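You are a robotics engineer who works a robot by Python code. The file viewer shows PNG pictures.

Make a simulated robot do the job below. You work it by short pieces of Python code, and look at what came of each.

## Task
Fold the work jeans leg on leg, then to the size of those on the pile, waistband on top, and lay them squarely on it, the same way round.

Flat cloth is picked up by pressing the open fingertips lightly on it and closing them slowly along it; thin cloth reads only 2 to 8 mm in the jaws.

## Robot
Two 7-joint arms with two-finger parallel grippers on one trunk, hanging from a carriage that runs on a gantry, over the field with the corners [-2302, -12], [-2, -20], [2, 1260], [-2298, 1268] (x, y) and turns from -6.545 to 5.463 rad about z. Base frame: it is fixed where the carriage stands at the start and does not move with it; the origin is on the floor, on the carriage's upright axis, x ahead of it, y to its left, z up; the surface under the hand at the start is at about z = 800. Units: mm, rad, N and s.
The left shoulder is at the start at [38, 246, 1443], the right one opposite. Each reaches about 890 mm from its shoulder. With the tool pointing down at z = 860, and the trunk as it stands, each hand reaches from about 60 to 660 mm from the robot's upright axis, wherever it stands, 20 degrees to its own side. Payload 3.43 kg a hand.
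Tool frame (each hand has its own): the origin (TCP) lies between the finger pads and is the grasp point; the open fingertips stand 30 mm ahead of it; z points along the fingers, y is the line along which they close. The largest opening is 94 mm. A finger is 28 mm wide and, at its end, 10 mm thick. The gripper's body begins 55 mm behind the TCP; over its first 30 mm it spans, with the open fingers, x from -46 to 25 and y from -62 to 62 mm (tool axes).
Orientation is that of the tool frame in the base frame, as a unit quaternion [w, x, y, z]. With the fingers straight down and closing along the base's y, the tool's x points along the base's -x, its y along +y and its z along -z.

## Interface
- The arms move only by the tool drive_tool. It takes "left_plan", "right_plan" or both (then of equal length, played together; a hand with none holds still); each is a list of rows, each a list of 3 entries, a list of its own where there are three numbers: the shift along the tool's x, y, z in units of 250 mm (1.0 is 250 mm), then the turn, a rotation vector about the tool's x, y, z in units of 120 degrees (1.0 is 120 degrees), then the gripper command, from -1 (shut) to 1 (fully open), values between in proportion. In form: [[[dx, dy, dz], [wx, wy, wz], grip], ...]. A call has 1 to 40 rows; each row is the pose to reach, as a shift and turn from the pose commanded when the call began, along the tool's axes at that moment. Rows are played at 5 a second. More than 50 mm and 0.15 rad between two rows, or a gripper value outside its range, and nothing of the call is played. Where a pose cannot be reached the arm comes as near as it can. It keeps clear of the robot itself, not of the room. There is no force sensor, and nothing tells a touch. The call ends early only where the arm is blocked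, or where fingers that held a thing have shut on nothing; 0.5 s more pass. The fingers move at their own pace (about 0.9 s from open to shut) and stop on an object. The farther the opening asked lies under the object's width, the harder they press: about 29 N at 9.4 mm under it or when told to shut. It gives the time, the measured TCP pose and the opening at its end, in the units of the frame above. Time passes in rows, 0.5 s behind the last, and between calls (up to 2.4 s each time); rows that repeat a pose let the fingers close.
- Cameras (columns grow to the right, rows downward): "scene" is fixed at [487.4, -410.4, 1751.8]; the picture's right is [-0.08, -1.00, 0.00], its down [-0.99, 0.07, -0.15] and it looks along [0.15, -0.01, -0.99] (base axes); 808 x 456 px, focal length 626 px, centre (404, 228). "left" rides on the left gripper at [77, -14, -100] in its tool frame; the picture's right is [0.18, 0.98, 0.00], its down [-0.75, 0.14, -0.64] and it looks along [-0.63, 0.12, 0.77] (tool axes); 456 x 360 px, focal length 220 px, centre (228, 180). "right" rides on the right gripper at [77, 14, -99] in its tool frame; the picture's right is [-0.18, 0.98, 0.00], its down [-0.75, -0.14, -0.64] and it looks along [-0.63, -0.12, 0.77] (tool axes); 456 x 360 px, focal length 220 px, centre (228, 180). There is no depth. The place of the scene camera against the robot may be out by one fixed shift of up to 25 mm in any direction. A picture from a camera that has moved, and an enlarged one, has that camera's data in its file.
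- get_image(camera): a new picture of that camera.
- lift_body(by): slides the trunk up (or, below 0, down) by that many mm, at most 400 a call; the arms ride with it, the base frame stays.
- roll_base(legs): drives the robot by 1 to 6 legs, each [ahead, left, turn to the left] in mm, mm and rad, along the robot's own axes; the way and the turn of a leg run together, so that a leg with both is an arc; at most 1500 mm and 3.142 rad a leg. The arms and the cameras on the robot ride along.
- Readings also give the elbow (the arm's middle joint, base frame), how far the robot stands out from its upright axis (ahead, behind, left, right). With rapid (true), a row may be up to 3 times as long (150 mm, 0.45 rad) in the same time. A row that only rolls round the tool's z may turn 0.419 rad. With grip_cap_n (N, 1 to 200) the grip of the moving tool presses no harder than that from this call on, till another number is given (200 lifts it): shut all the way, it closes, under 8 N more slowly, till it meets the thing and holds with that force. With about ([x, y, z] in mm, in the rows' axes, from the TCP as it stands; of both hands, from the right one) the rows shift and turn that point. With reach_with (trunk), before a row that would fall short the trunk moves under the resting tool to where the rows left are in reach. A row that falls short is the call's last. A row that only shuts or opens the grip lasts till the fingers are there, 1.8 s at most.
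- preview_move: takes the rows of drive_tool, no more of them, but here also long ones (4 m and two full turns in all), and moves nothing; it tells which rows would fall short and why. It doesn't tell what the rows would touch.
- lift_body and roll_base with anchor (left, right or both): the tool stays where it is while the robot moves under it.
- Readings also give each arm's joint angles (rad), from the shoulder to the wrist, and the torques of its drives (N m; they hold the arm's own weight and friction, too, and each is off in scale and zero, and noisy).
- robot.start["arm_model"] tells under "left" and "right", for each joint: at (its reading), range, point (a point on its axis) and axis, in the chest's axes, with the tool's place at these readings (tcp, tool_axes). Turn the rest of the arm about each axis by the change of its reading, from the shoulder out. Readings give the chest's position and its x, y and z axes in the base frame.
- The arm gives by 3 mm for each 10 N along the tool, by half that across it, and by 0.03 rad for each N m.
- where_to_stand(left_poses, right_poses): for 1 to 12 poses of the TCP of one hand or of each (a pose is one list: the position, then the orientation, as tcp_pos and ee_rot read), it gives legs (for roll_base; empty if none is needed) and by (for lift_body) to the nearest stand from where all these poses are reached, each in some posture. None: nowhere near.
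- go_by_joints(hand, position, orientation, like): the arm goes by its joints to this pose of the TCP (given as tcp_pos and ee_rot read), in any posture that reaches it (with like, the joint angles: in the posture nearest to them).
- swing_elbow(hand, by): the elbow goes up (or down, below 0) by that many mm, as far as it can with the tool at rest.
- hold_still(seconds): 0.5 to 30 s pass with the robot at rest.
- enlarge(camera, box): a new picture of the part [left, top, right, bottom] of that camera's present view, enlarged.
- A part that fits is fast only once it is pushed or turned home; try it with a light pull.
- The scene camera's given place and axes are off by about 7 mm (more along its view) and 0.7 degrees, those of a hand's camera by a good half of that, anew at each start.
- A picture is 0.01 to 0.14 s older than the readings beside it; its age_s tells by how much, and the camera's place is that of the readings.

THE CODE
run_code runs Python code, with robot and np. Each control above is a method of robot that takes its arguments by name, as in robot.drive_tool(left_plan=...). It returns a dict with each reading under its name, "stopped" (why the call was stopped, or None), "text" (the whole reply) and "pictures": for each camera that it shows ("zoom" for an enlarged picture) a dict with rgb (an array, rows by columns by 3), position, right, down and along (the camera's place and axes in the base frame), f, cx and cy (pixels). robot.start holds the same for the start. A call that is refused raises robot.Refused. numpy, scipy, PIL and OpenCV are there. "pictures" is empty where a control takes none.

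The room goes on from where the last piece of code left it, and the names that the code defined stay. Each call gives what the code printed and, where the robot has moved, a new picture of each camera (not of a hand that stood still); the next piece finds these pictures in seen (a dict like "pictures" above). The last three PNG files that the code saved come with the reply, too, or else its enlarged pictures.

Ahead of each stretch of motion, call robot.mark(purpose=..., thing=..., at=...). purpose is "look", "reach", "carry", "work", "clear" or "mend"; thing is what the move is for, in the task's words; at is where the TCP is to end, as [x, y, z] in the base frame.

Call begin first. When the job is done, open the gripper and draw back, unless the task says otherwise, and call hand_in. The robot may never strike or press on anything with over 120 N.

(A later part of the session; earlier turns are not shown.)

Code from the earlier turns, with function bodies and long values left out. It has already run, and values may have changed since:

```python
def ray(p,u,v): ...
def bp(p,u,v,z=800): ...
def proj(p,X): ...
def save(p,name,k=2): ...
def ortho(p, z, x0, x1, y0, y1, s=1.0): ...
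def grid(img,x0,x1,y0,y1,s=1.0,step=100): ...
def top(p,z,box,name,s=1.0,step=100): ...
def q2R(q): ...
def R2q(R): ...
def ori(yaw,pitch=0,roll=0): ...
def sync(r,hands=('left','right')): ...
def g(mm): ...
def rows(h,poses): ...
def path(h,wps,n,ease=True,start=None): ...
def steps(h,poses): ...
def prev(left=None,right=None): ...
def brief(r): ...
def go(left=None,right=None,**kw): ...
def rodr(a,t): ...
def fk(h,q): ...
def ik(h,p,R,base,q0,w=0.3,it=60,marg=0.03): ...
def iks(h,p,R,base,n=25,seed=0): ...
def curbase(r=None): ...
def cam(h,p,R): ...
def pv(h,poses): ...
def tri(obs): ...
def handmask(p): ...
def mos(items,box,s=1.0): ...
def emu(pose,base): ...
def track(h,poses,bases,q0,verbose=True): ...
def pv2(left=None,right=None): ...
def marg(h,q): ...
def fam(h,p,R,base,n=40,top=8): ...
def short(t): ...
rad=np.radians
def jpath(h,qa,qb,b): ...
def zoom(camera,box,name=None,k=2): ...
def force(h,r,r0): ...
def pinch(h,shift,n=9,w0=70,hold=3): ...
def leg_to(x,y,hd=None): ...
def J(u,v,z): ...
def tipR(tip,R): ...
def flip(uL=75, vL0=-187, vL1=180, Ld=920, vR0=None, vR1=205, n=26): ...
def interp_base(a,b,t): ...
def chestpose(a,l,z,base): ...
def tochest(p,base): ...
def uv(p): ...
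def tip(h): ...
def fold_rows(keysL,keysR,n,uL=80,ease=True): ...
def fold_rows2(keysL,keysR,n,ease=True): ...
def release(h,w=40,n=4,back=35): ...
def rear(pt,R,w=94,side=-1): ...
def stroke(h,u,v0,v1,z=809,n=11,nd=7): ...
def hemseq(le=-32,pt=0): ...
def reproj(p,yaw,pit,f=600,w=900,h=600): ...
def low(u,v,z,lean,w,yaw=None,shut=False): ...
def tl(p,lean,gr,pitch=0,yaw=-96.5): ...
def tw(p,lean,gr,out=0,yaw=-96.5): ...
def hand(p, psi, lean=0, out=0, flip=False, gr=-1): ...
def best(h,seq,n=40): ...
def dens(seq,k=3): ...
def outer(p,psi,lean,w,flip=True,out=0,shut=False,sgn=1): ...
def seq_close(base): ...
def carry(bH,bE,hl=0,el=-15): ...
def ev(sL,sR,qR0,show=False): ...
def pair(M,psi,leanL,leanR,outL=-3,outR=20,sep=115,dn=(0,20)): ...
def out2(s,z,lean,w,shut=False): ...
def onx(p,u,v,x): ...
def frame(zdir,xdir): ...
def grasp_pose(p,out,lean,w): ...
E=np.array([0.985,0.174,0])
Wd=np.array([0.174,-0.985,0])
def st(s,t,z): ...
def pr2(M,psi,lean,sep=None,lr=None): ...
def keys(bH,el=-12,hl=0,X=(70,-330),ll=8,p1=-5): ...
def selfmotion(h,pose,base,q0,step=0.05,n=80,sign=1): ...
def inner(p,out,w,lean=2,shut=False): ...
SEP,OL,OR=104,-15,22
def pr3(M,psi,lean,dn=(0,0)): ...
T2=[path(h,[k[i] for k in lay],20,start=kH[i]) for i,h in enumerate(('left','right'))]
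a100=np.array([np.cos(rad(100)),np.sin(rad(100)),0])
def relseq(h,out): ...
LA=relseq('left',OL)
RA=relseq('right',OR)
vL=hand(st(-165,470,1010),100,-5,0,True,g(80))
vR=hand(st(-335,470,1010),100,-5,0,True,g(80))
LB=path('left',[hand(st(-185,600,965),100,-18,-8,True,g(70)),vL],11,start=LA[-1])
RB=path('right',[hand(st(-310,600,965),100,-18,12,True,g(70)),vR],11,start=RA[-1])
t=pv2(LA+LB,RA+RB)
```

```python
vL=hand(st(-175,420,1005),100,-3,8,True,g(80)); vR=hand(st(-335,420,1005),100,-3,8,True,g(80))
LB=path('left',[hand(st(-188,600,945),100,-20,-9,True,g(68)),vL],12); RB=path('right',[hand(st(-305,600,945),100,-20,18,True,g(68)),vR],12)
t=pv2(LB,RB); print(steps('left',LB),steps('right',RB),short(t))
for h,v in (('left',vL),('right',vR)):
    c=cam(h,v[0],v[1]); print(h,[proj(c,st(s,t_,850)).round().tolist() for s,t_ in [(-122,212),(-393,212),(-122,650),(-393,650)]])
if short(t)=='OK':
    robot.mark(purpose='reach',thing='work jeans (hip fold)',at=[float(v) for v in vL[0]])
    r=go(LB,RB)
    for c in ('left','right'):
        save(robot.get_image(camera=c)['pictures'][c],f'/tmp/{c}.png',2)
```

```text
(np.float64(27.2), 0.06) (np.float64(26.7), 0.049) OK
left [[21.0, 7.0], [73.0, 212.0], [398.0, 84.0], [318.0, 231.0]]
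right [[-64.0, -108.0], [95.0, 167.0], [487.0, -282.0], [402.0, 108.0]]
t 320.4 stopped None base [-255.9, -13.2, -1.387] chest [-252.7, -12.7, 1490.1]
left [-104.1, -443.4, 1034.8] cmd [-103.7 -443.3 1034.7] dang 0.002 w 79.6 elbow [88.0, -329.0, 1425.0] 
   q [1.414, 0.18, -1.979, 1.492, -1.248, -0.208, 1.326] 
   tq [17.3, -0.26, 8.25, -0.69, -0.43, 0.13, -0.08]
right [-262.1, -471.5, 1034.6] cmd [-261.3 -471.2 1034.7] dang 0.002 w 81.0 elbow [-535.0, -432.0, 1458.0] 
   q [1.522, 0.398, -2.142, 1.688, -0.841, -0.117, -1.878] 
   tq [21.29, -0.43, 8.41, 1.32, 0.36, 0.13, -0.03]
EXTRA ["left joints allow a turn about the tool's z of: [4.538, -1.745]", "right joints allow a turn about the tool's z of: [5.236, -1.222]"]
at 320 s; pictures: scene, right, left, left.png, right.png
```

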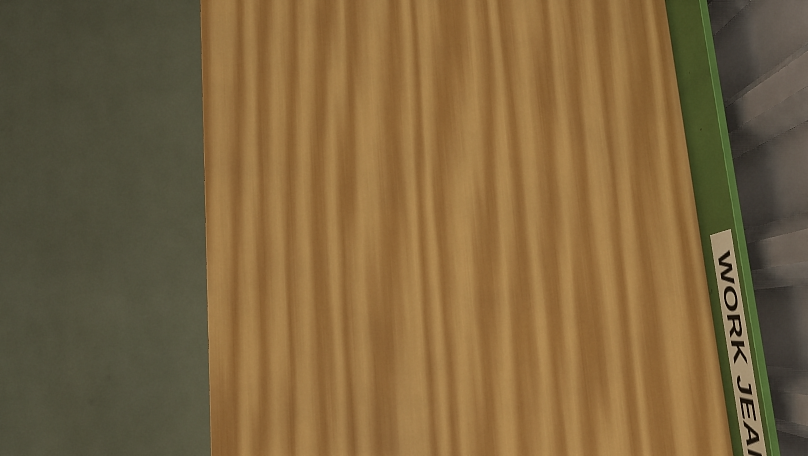

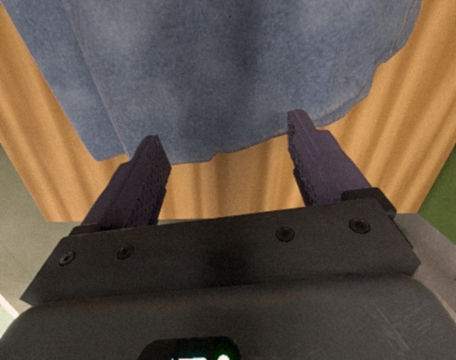

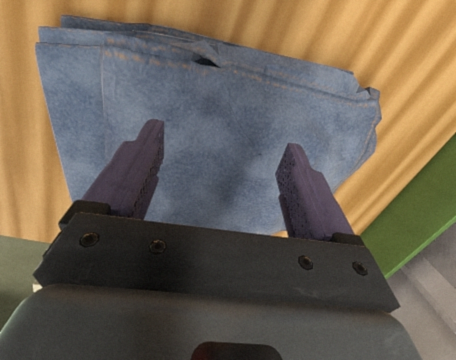

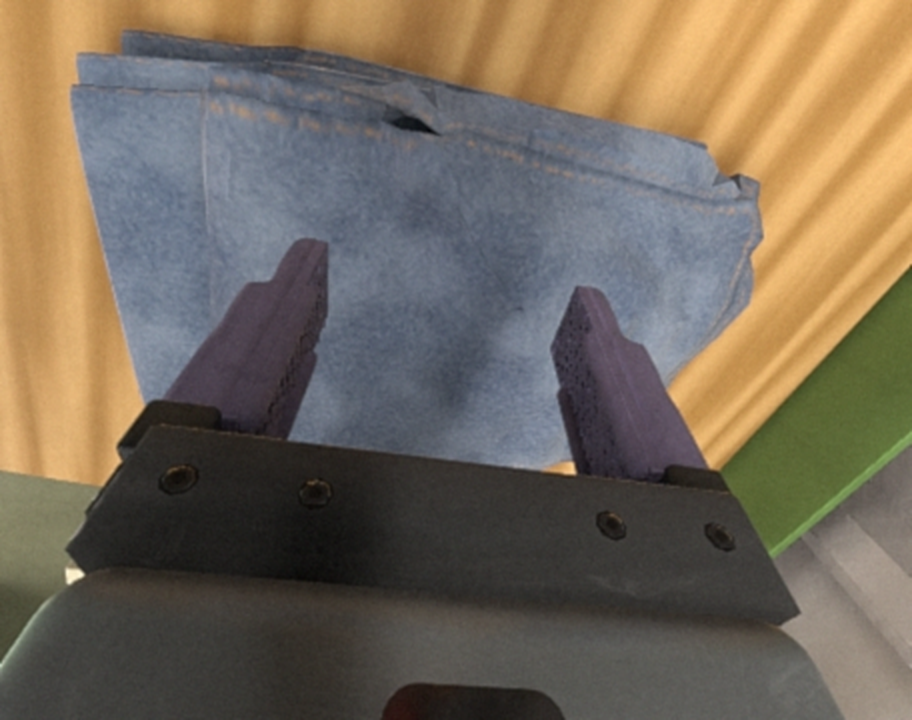

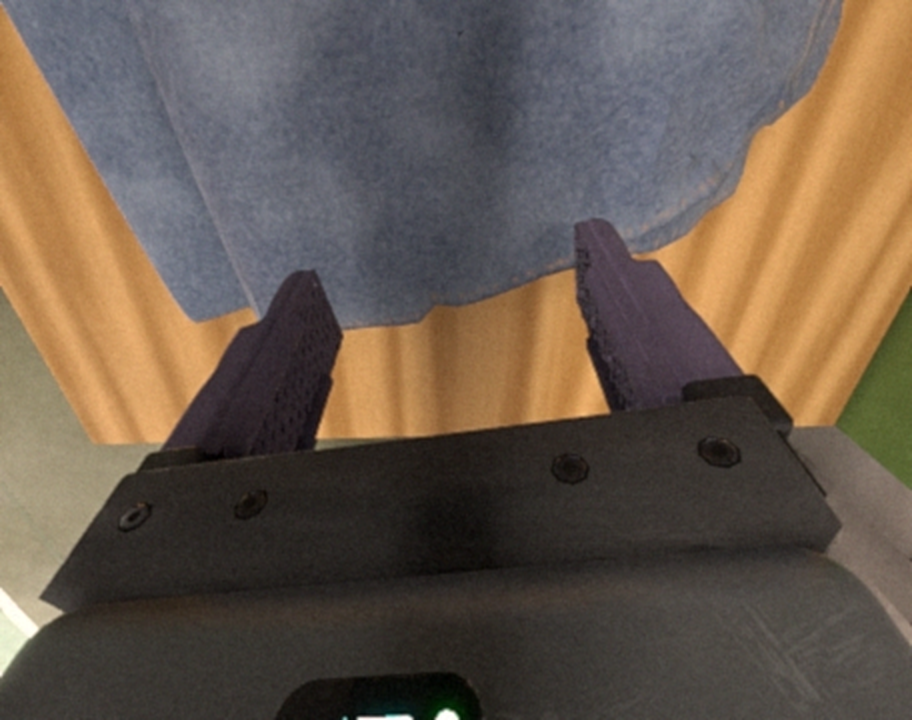

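```python
pl=seen['left']; pr=seen['right']
def ST_(X): return (round(float(X@E)),round(float(X@Wd)),round(float(X[2])))
zA=zoom('left',[20,0,250,182],'/tmp/a.png',2)
zB=zoom('right',[20,0,230,166],'/tmp/b.png',2)
zC=zoom('left',[280,50,410,153],'/tmp/c.png',2)
for nm,(u,v,z_) in dict(pile_nr=(72,87,843),pile_nr2=(78,55,833),pile_n2=(140,400,843),hip_r=(207,68,855),hip_r2=(205,95,860),hip_m=(212,300,860),crotch=(420,125,865),edge1=(430,88,855),edge2=(705,147,855),wb=(758,185,850),wb2=(762,240,850),seam=(750,212,865)).items():
    print('L',nm,ST_(bp(pl,u/2,v/2,z_)))
for nm,(u,v,z_) in dict(pile_nl=(195,322,843),pile_n=(0,5,843),hip_l=(255,315,858),hip_m=(130,20,860),edge1=(420,322,855),edge2=(570,268,855),edge3=(735,190,855),wb=(775,122,855),wb2=(835,45,855)).items():
    print('R',nm,ST_(bp(pr,u/2,v/2,z_)))
print('speck',ST_(tri([(pl,517/2,310/2),(pr,460/2,33/2)])[0]),tri([(pl,517/2,310/2),(pr,460/2,33/2)])[1])
```

```text
L pile_nr (-153, 214, 843)
L pile_nr2 (-138, 215, 833)
L pile_n2 (-372, 208, 843)
L hip_r (-131, 290, 855)
L hip_r2 (-143, 290, 860)
L hip_m (-265, 280, 860)
L crotch (-137, 405, 865)
L edge1 (-119, 408, 855)
L edge2 (-120, 581, 855)
L wb (-136, 632, 850)
L wb2 (-170, 656, 850)
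L seam (-151, 624, 865)
R pile_nl (-387, 214, 843)
R pile_n (-195, 206, 843)
R hip_l (-385, 269, 858)
R hip_m (-217, 278, 860)
R edge1 (-415, 382, 855)
R edge2 (-395, 493, 855)
R edge3 (-364, 599, 855)
R wb (-329, 617, 855)
R wb2 (-296, 642, 855)
speck (-245, 462, 880) [[-16.8, 4.4], [19.7, -19.0]]
at 320 s; pictures: a.png, b.png, c.png
```

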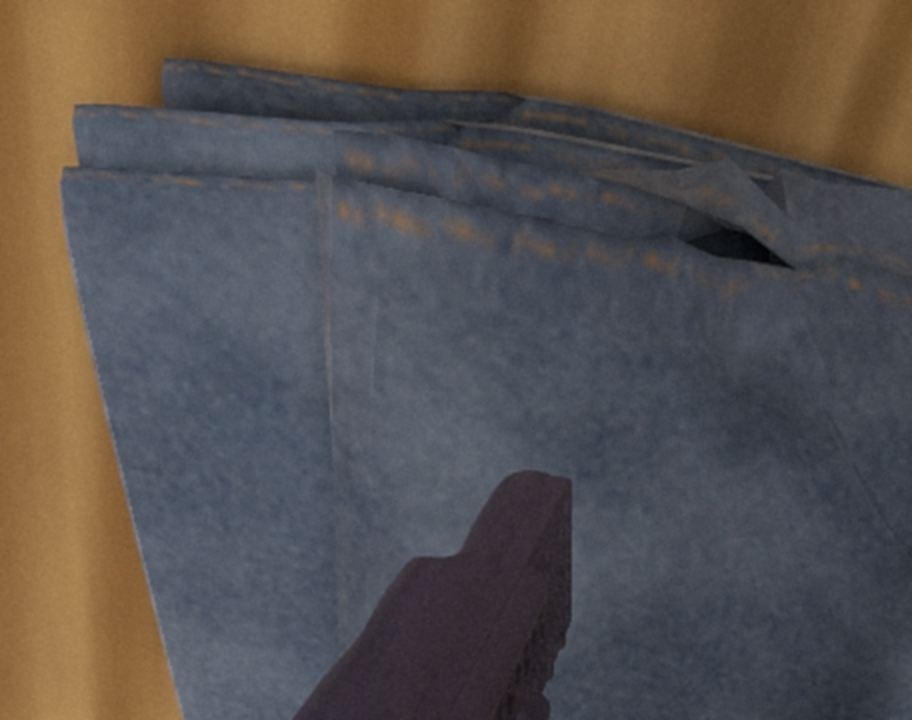

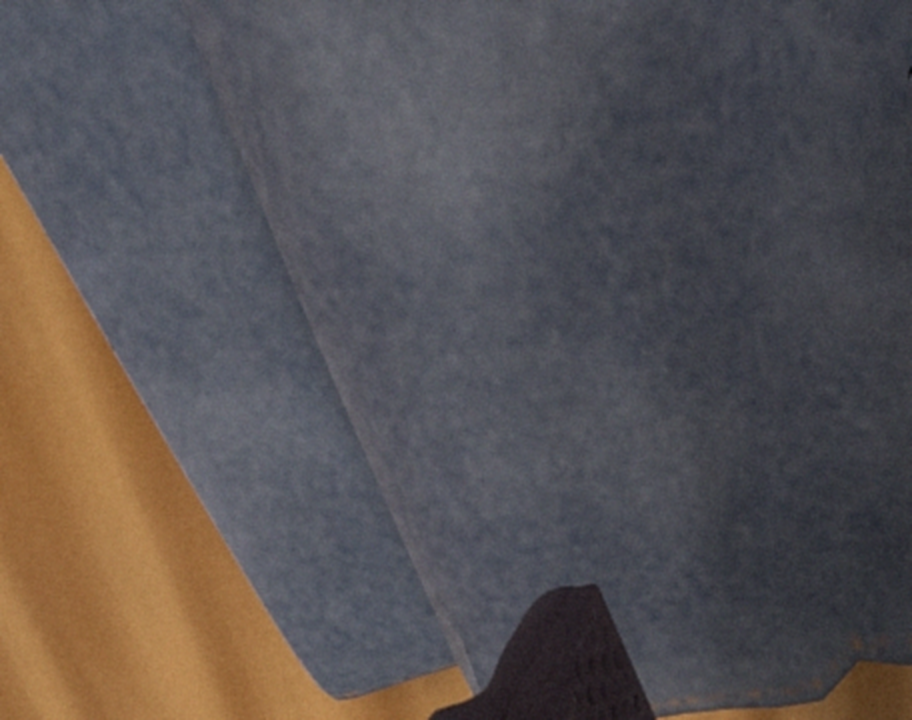

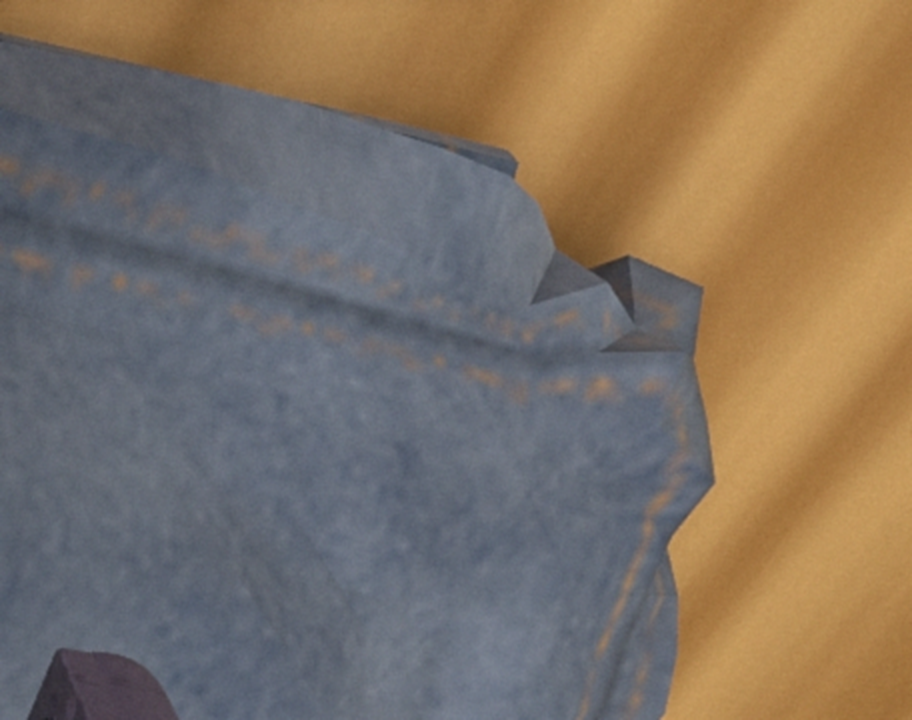

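```python
PS2=98
def hp(s,t_,z,w,lean,out,shut=False): return outer(st(s,t_,z),PS2,lean,w,True,out,shut,-1)   # pad of the finger on the far side
GS={'left':(-188,338,847.0,0),'right':(-333,328,849.5,0)}
W0=62
def hipseq(h):
    s,t_,z,o=GS[h]; ln=-4.5
    A=hp(s,t_-2,z+45,W0+4,ln,o); B=hp(s,t_,z,W0,ln,o)
    P1=path(h,[A,B],11)
    P2=[hp(s,t_,z,W0*(1-i/9),ln,o) for i in range(1,9)]+[hp(s,t_,z,8,ln,o,True)]*3
    return P1,P2
L1,L2=hipseq('left'); R1,R2=hipseq('right')
for P in (L1,R1):
    p,R,_=P[-1]; print([ST_(p+R.apply([0,s*W0/2,30])) for s in (-1,1)])
def pullseq(h,start,dt,ds):
    s,t_,z,o=GS[h]
    return path(h,[hand(st(s+ds*0.15,t_-4+dt*0.12,z+20),PS2,3,o,True),hand(st(s+ds*0.7,t_-4+dt*0.7,z+26),PS2+1,14,o,True),hand(st(s+ds,t_-4+dt,z+18),100,20,o,True)],12,start=start)
L3=pullseq('left',L2[-1],-73,8); R3=pullseq('right',R2[-1],-63,8)
t=pv2(L1+L2+L3,R1+R2+R3); print(steps('left',L1+L2+L3),steps('right',R1+R2+R3),short(t))
```

```text
[(-186, 276, 842), (-188, 338, 847)]
[(-331, 266, 845), (-333, 328, 850)]
(np.float64(25.3), 0.045) (np.float64(26.3), 0.045) OK
at 320 s; pictures: scene
```

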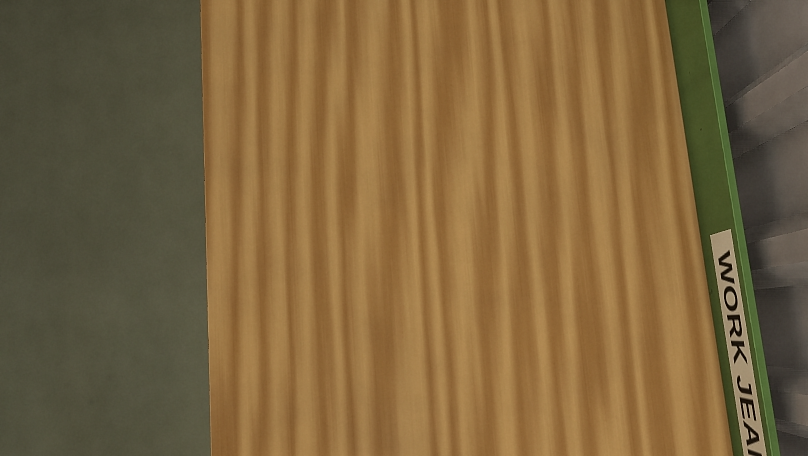

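```python
PLa=path('left',[hp(-188,336,880,66,-4.5,0)],8); PRa=path('right',[hp(-333,326,882,66,-4.5,0)],8)
t=pv2(PLa,PRa); print(short(t))
if short(t)=='OK':
    robot.mark(purpose='reach',thing='work jeans (hip fold)',at=[float(v) for v in L1[-1][0]])
    r=go(PLa,PRa)
    zL5=zoom('left',[60,0,340,221],'/tmp/b.png',2)
    zR5=zoom('right',[60,0,340,221],'/tmp/a.png',2)
    for h,z_,P in (('left',zL5,L1),('right',zR5,R1)):
        p,R,_=P[-1]; print(h,[[(proj(z_,p+R.apply([x,s*W0/2,30]))*2).round().tolist() for x in (-14,14)] for s in (-1,1)])
```

```text
OK
t 322.4 stopped None base [-255.9, -13.3, -1.387] chest [-252.7, -12.8, 1490.0]
left [-132.0, -329.1, 906.9] cmd [-131.6 -328.8  907.3] dang 0.001 w 65.7 elbow [102.0, -294.0, 1340.0] 
   q [1.159, 0.23, -2.147, 1.602, -0.883, -0.496, 1.297] 
   tq [13.97, -0.72, 7.67, 2.95, -0.02, 0.2, -0.04]
right [-276.7, -344.1, 909.0] cmd [-276.2 -344.1  909.3] dang 0.004 w 66.1 elbow [-499.0, -405.0, 1348.0] 
   q [1.185, 0.272, -2.196, 1.672, -0.853, -0.517, -1.747] 
   tq [17.38, -0.19, 6.28, 4.68, 0.22, 0.04, 0.0]
EXTRA ["left joints allow a turn about the tool's z of: [4.538, -5.061]", "right joints allow a turn about the tool's z of: [6.283, -1.396]"]
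left [[[419.0, 436.0], [428.0, 327.0]], [[657.0, 475.0], [690.0, 375.0]]]
right [[[445.0, 478.0], [413.0, 377.0]], [[684.0, 439.0], [677.0, 329.0]]]
at 322 s; pictures: scene, right, left, b.png, a.png
```

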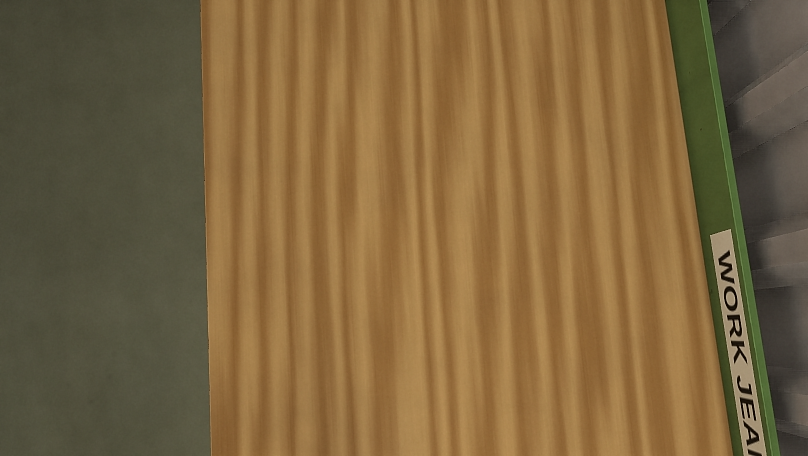

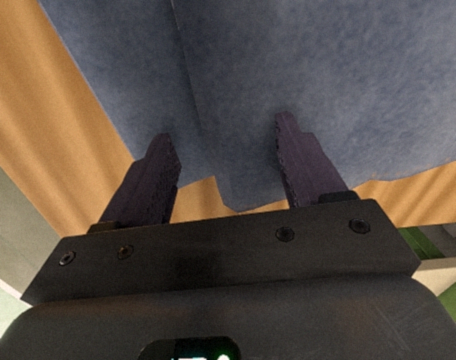

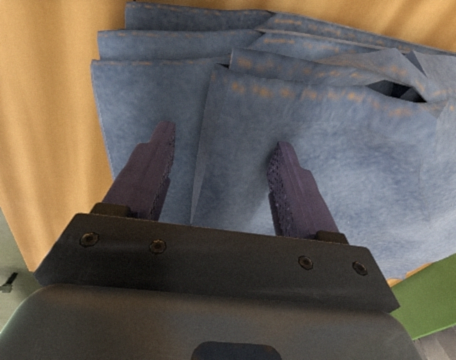

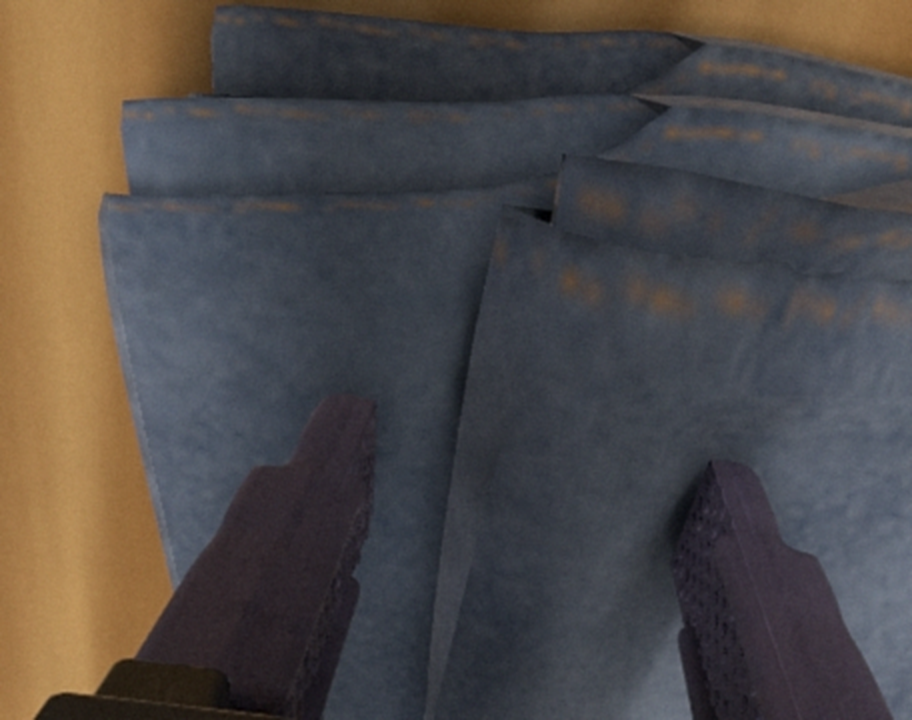

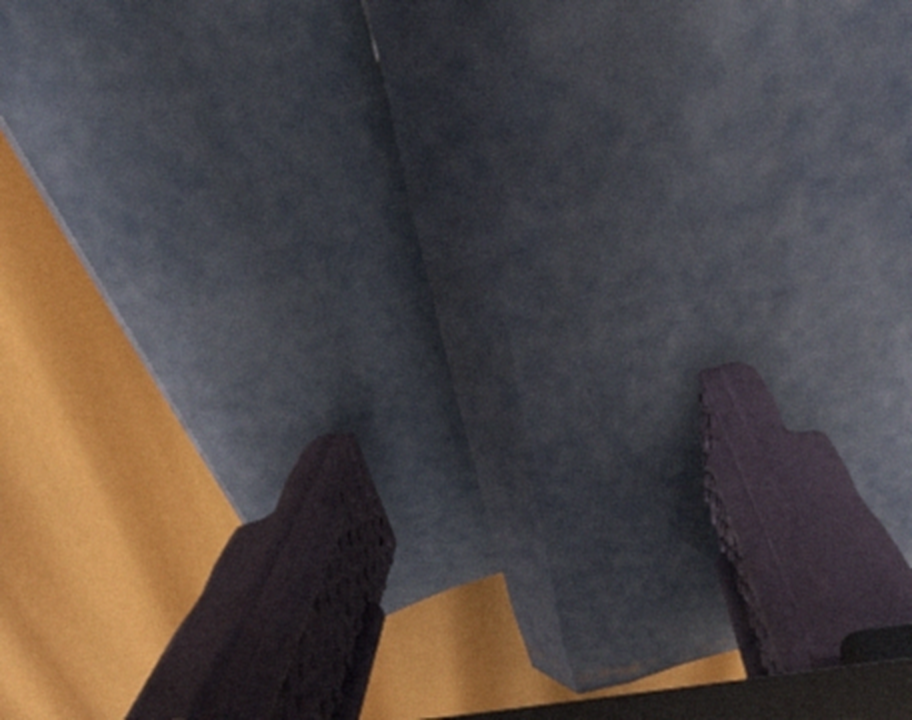

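```python
for nm,o in dict(pile_top=[(zL5,105/2,195/2),(zA,63/2,168/2)],pile_2=[(zL5,123/2,101/2),(zA,76/2,105/2)],pile_3=[(zL5,217/2,8/2),(zA,165/2,61/2)],hipR=[(zL5,500/2,208/2),(zA,318/2,175/2)],hipR_far=[(zL5,565/2,155/2),(zA,335/2,132/2)]).items():
    X,e=tri(o); print(nm,ST_(X),e)
for z_ in (850,860,870): print(z_,ST_(bp(zR5,530/2,660/2,z_)),ST_(bp(zR5,580/2,690/2,z_)),ST_(bp(zR5,365/2,0,z_)),ST_(bp(zL5,430/2,700/2,z_)))
print(ST_(bp(zR5,503/2,574/2,843)))
```

```text
pile_top (-152, 215, 846) [[0.7, -0.9], [-0.6, 0.5]]
pile_2 (-136, 220, 843) [[0.4, -0.9], [-0.3, 0.6]]
pile_3 (-122, 231, 816) [[0.0, -0.1], [-0.0, 0.1]]
hipR (-140, 289, 864) [[0.2, -0.6], [-0.1, 0.4]]
hipR_far (-129, 298, 874) [[0.1, -0.4], [-0.0, 0.2]]
850 (-411, 272, 850) (-429, 285, 850) (-250, 282, 850) (-292, 283, 850)
860 (-401, 274, 860) (-418, 286, 860) (-250, 283, 860) (-280, 283, 860)
870 (-391, 276, 870) (-407, 287, 870) (-250, 284, 870) (-268, 283, 870)
(-381, 272, 843)
at 322 s; pictures: none, as the robot has not moved
```

```python
GS={'left':(-188,340,851.0,0),'right':(-333,332,851.5,0)}
def hipseq(h):
    s,t_,z,o=GS[h]; ln=-4.5
    P1=path(h,[hp(s,t_,z,W0,ln,o)],3)
    P2=[hp(s,t_,z,W0*(1-i/9),ln,o) for i in range(1,9)]+[hp(s,t_,z,8,ln,o,True)]*3
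    return P1,P2
L1,L2=hipseq('left'); R1,R2=hipseq('right')
t=pv2(L1+L2,R1+R2); print(steps('left',L1+L2),steps('right',R1+R2),short(t))
if short(t)=='OK':
    robot.mark(purpose='reach',thing='work jeans (hip fold)',at=[float(v) for v in L2[-1][0]])
    r=go(L1+L2,R1+R2)
    zL6=zoom('left',[60,0,340,221],'/tmp/b.png',2)
    zR6=zoom('right',[60,0,340,221],'/tmp/a.png',2)
```

```text
(np.float64(12.2), 0.0) (np.float64(13.0), 0.0) OK
t 325.5 stopped None base [-255.9, -13.2, -1.387] chest [-252.4, -12.3, 1490.1]
left [-129.4, -359.9, 892.5] cmd [-126.9 -361.3  880.6] dang 0.008 w 14.6 elbow [93.0, -294.0, 1334.0] 
   q [1.14, 0.206, -2.131, 1.468, -0.848, -0.426, 1.197] 
   tq [9.51, 2.15, 1.37, -5.55, 0.92, -1.03, -0.07]
right [-268.2, -374.3, 892.3] cmd [-271.1 -378.7  881.1] dang 0.007 w 12.4 elbow [-490.0, -403.0, 1343.0] 
   q [1.173, 0.244, -2.192, 1.536, -0.813, -0.433, -1.834] 
   tq [14.27, 3.03, 1.17, -4.87, 0.61, -1.8, 0.1]
EXTRA ["left joints allow a turn about the tool's z of: [4.363, -4.887]", "right joints allow a turn about the tool's z of: [6.283, -1.396]"]
at 326 s; pictures: scene, right, left, b.png, a.png
```

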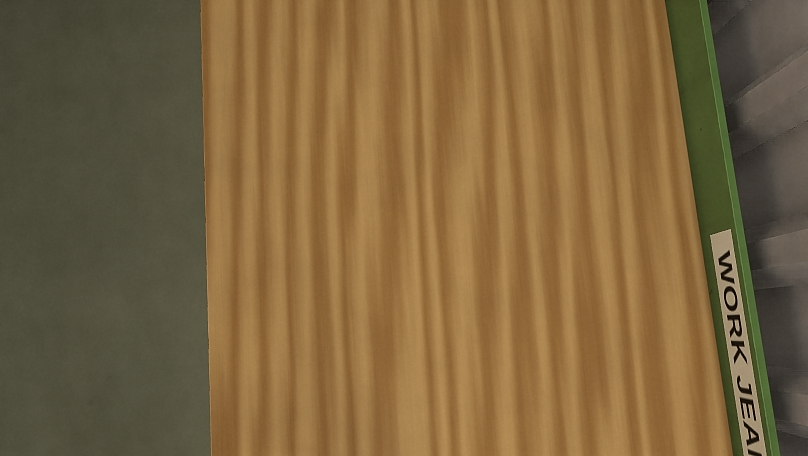

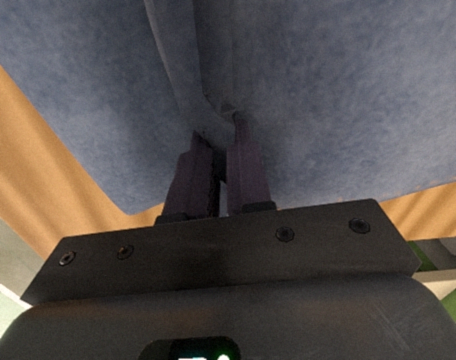

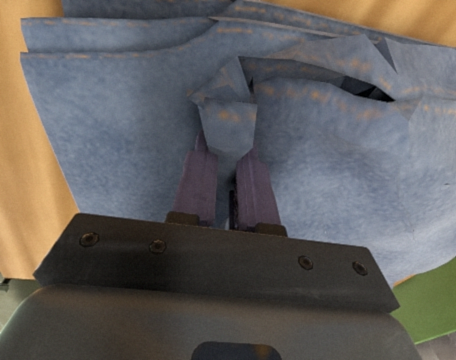

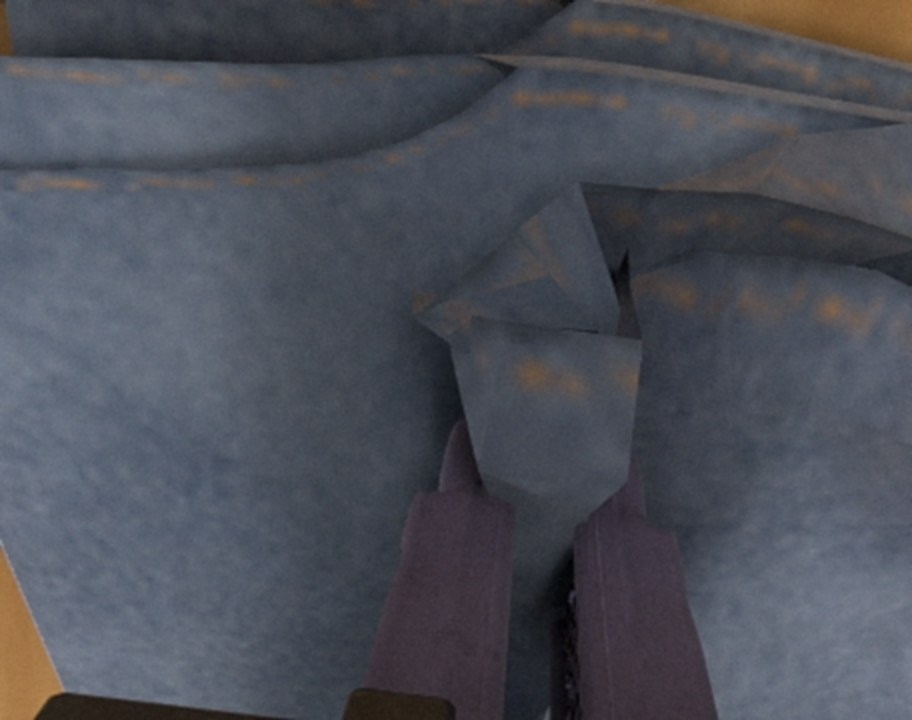

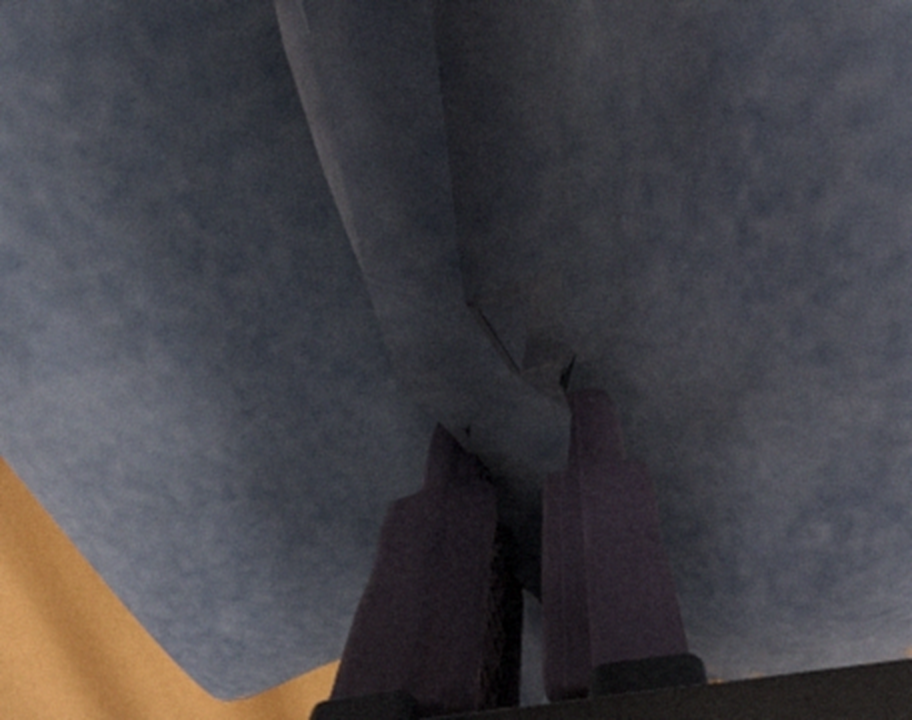

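```python
def pullseq(h,s,t_,dt,ds):
    return path(h,[hand(st(s,t_-2,872),PS2,-2,0,True),hand(st(s+ds*0.25,t_+dt*0.25,884),PS2,5,0,True),hand(st(s+ds*0.75,t_+dt*0.75,886),PS2+1,15,0,True),hand(st(s+ds,t_+dt,878),100,20,0,True)],14)
L3=pullseq('left',-189,333,-76,12); R3=pullseq('right',-332,324,-67,12)
t=pv2(L3,R3); print(steps('left',L3),steps('right',R3),short(t))
if short(t)=='OK':
    robot.mark(purpose='carry',thing='work jeans (square on the pile)',at=[float(v) for v in L3[-1][0]])
    r=go(L3,R3)
    for c in ('left','right'):
        save(robot.get_image(camera=c)['pictures'][c],f'/tmp/{c}.png',2)
```

```text
(np.float64(8.3), 0.042) (np.float64(8.2), 0.042) OK
t 328.7 stopped None base [-255.9, -13.3, -1.387] chest [-252.7, -13.3, 1489.6]
left [-128.7, -297.1, 906.7] cmd [-127.8 -294.   906.2] dang 0.011 w 13.1 elbow [96.0, -291.0, 1329.0] 
   q [1.117, 0.22, -2.058, 1.417, -1.047, -0.033, 1.208] 
   tq [12.96, 0.23, 5.78, 1.86, -1.34, 0.96, -0.01]
right [-269.1, -319.7, 906.9] cmd [-268.7 -318.9  906.2] dang 0.003 w 8.3 elbow [-475.0, -401.0, 1338.0] 
   q [1.154, 0.202, -2.122, 1.433, -0.998, 0.007, -1.883] 
   tq [17.07, -1.17, 6.09, 3.59, -0.52, 0.64, -0.01]
EXTRA ["left joints allow a turn about the tool's z of: [4.538, -2.094]", "right joints allow a turn about the tool's z of: [5.061, -1.396]"]
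at 329 s; pictures: scene, right, left, left.png, right.png
```

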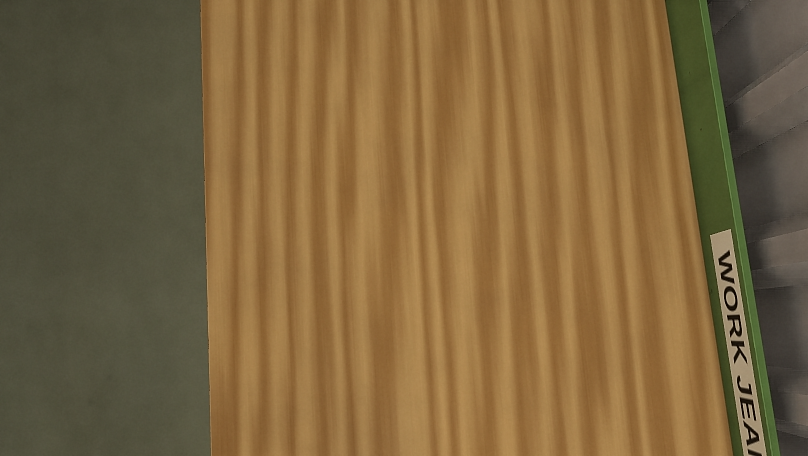

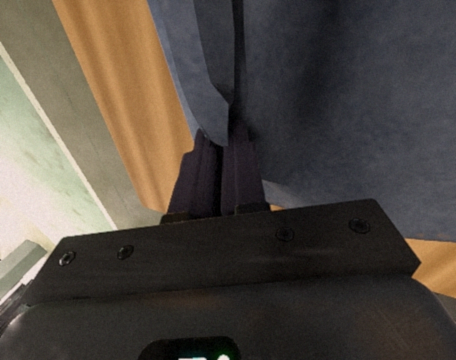

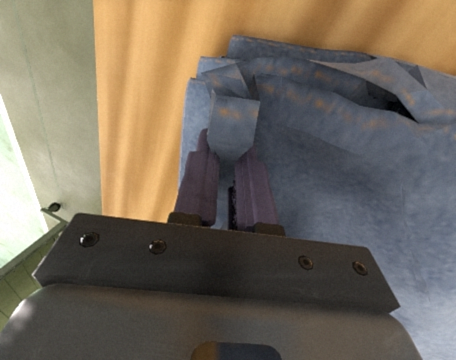

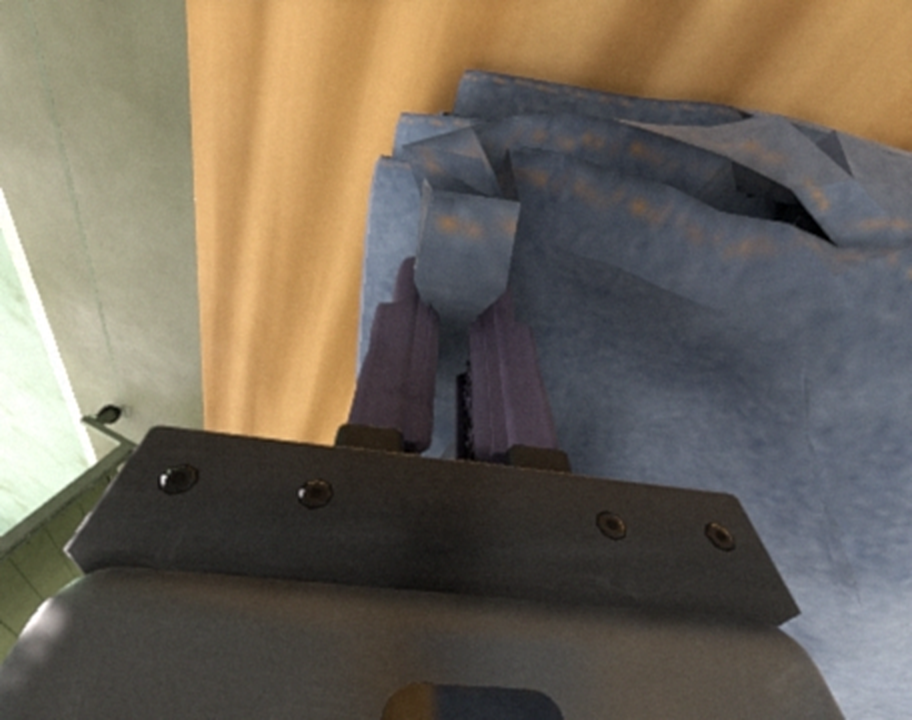

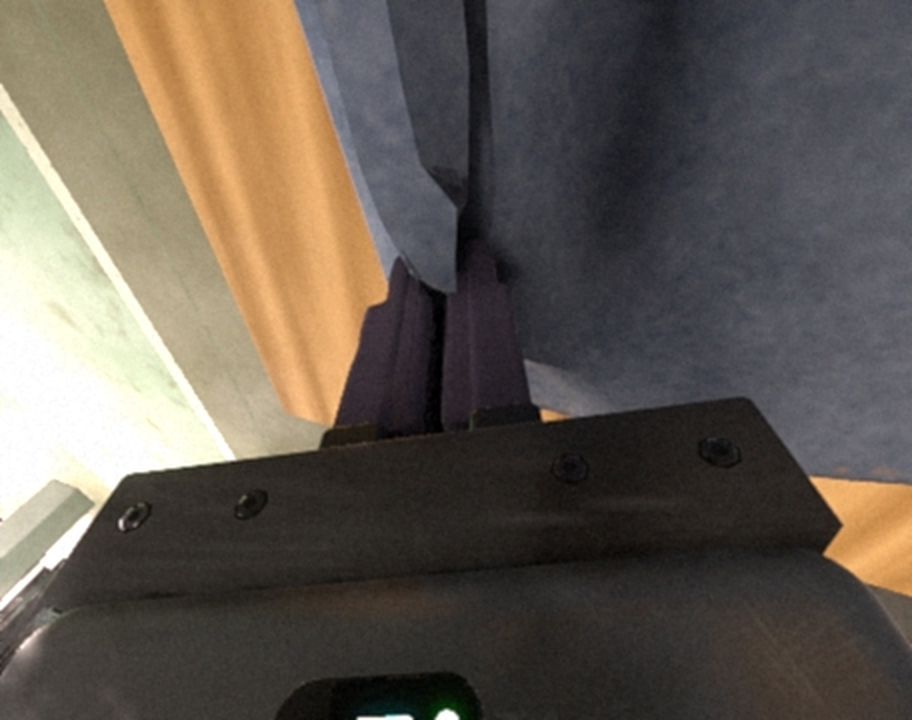

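```python
pl=seen['left']
print('pile corners',ST_(bp(pl,379/2,157/2,846)),ST_(bp(pl,401/2,114/2,843)),ST_(bp(pl,464/2,72/2,816)))
def rel2(h):
    tp=tip(h); ip=tp-a100*6
    seq=[outer(ip+[0,0,-2],100,20,w,True,0,False,-1) for w in (24,38,52,62)]
    return seq
LA=rel2('left'); RA=rel2('right')
t=pv2(LA,RA); print(short(t))
if short(t)=='OK':
    robot.mark(purpose='clear',thing='work jeans',at=[float(v) for v in LA[-1][0]])
    r=go(LA,RA)
    for c in ('left','right'):
        save(robot.get_image(camera=c)['pictures'][c],f'/tmp/{c}.png',2)
```

```text
pile corners (-153, 213, 846) (-138, 219, 843) (-124, 231, 816)
OK
t 330.0 stopped None base [-255.9, -13.2, -1.387] chest [-252.7, -12.7, 1490.2]
left [-132.1, -272.0, 915.0] cmd [-131.9 -271.3  914.8] dang 0.004 w 62.3 elbow [105.0, -289.0, 1331.0] 
   q [1.122, 0.246, -2.066, 1.515, -1.045, -0.07, 1.269] 
   tq [14.06, -0.17, 7.02, 2.46, -0.36, 0.48, -0.11]
right [-273.4, -296.4, 915.0] cmd [-272.7 -296.2  914.8] dang 0.005 w 61.6 elbow [-485.0, -401.0, 1339.0] 
   q [1.152, 0.232, -2.117, 1.529, -1.0, -0.045, -1.833] 
   tq [17.29, -1.46, 6.85, 3.6, -0.23, 0.48, 0.03]
EXTRA ["left joints allow a turn about the tool's z of: [4.538, -1.92]", "right joints allow a turn about the tool's z of: [5.061, -1.396]"]
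at 330 s; pictures: scene, right, left, left.png, right.png
```

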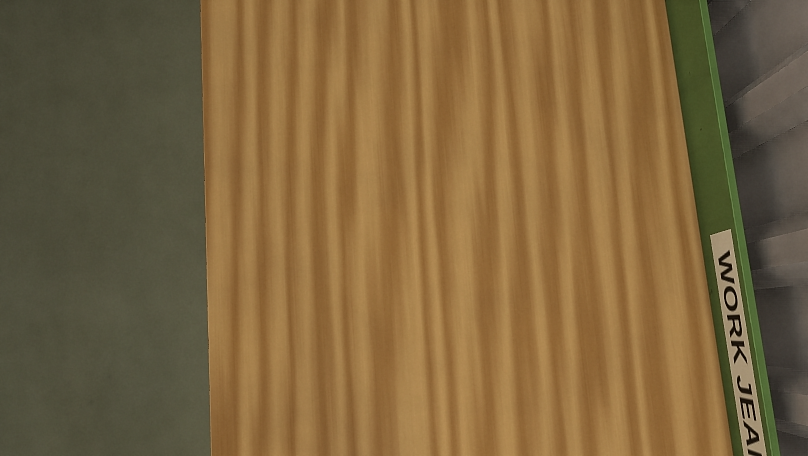

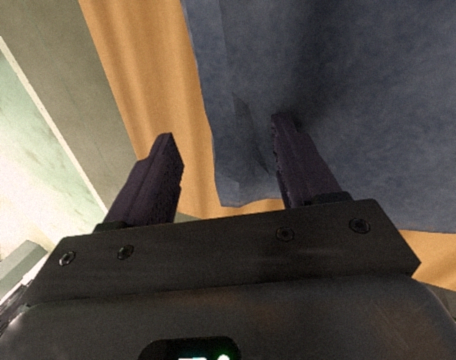

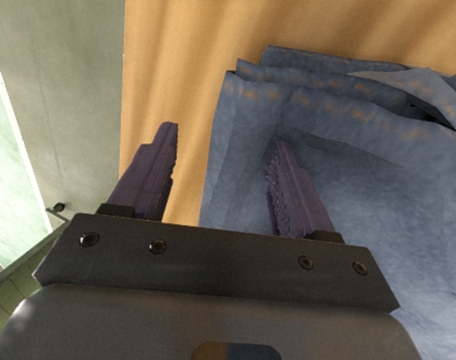

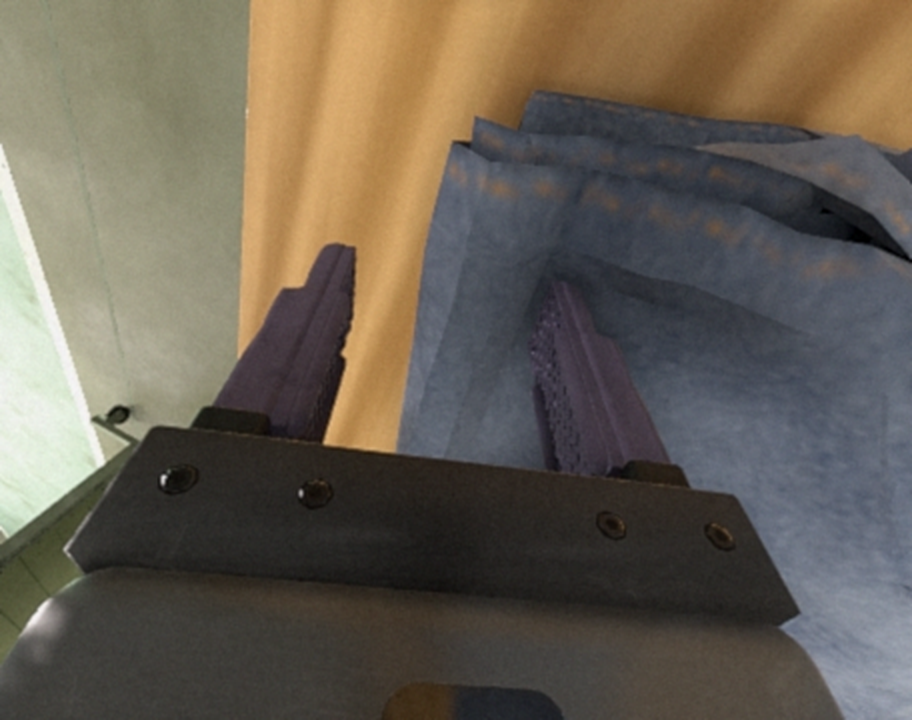

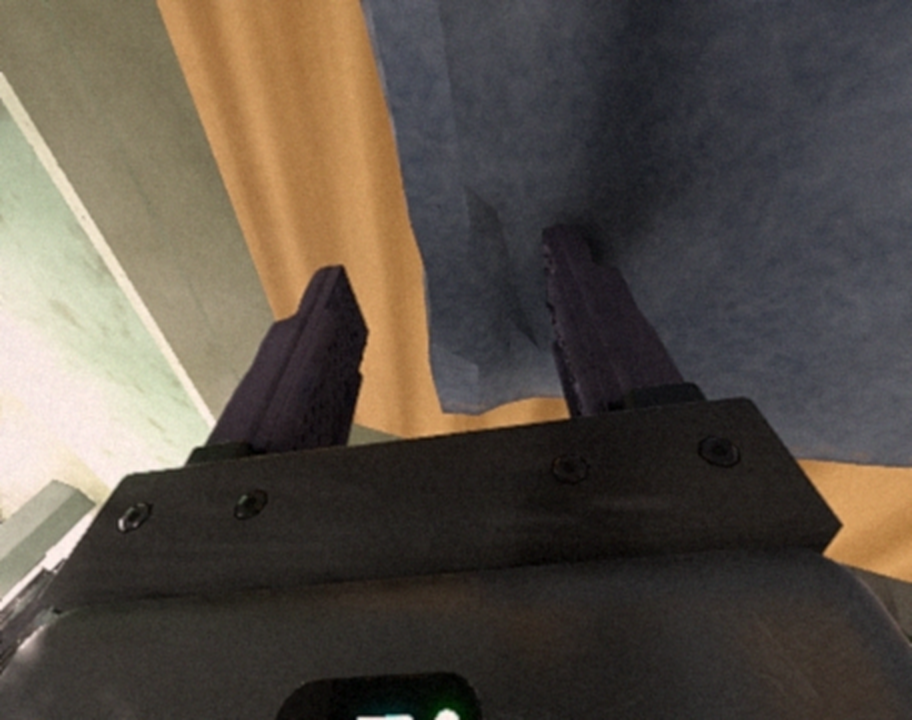

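```python
vL=hand(st(-165,400,1040),100,0,10,True,1.0); vR=hand(st(-335,500,1020),100,-5,18,True,1.0)
LB=path('left',[hand(st(-177,245,925),100,16,0,True,g(72)),vL],12); RB=path('right',[hand(st(-322,248,925),100,16,0,True,g(72)),vR],12)
t=pv2(LB,RB); print(steps('left',LB),steps('right',RB),short(t))
for h,v in (('left',vL),('right',vR)):
    c=cam(h,v[0],v[1]); print(h,[proj(c,st(s,t_,860)).round().tolist() for s,t_ in [(-122,212),(-393,212),(-122,590),(-375,590)]])
if short(t)=='OK':
    robot.mark(purpose='clear',thing='work jeans',at=[float(v) for v in vL[0]])
    r=go(LB,RB)
    for c in ('left','right'):
        save(robot.get_image(camera=c)['pictures'][c],f'/tmp/{c}.png',2)
```

```text
(np.float64(24.4), 0.042) (np.float64(33.7), 0.059) OK
left [[75.0, 32.0], [99.0, 210.0], [363.0, 91.0], [301.0, 227.0]]
right [[-79.0, -23.0], [47.0, 199.0], [269.0, -117.0], [293.0, 135.0]]
t 333.1 stopped None base [-255.9, -13.2, -1.387] chest [-252.6, -12.8, 1488.9]
left [-98.2, -424.2, 1070.0] cmd [ -98.1 -423.6 1069.5] dang 0.005 w 94.0 elbow [86.0, -335.0, 1470.0] 
   q [1.557, 0.166, -2.065, 1.614, -1.25, -0.058, 1.447] 
   tq [18.75, 1.74, 8.1, -1.21, -0.59, 0.18, -0.14]
right [-252.9, -550.7, 1048.3] cmd [-252.5 -549.8 1048.4] dang 0.006 w 91.6 elbow [-561.0, -424.0, 1435.0] 
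   q [1.438, 0.48, -1.979, 1.468, -0.785, 0.026, -2.131] 
   tq [22.22, 0.12, 8.79, 1.27, 0.83, 0.1, 0.01]
EXTRA ["left joints allow a turn about the tool's z of: [4.712, -1.571]", "right joints allow a turn about the tool's z of: [5.585, -1.222]"]
at 333 s; pictures: scene, right, left, left.png, right.png
```

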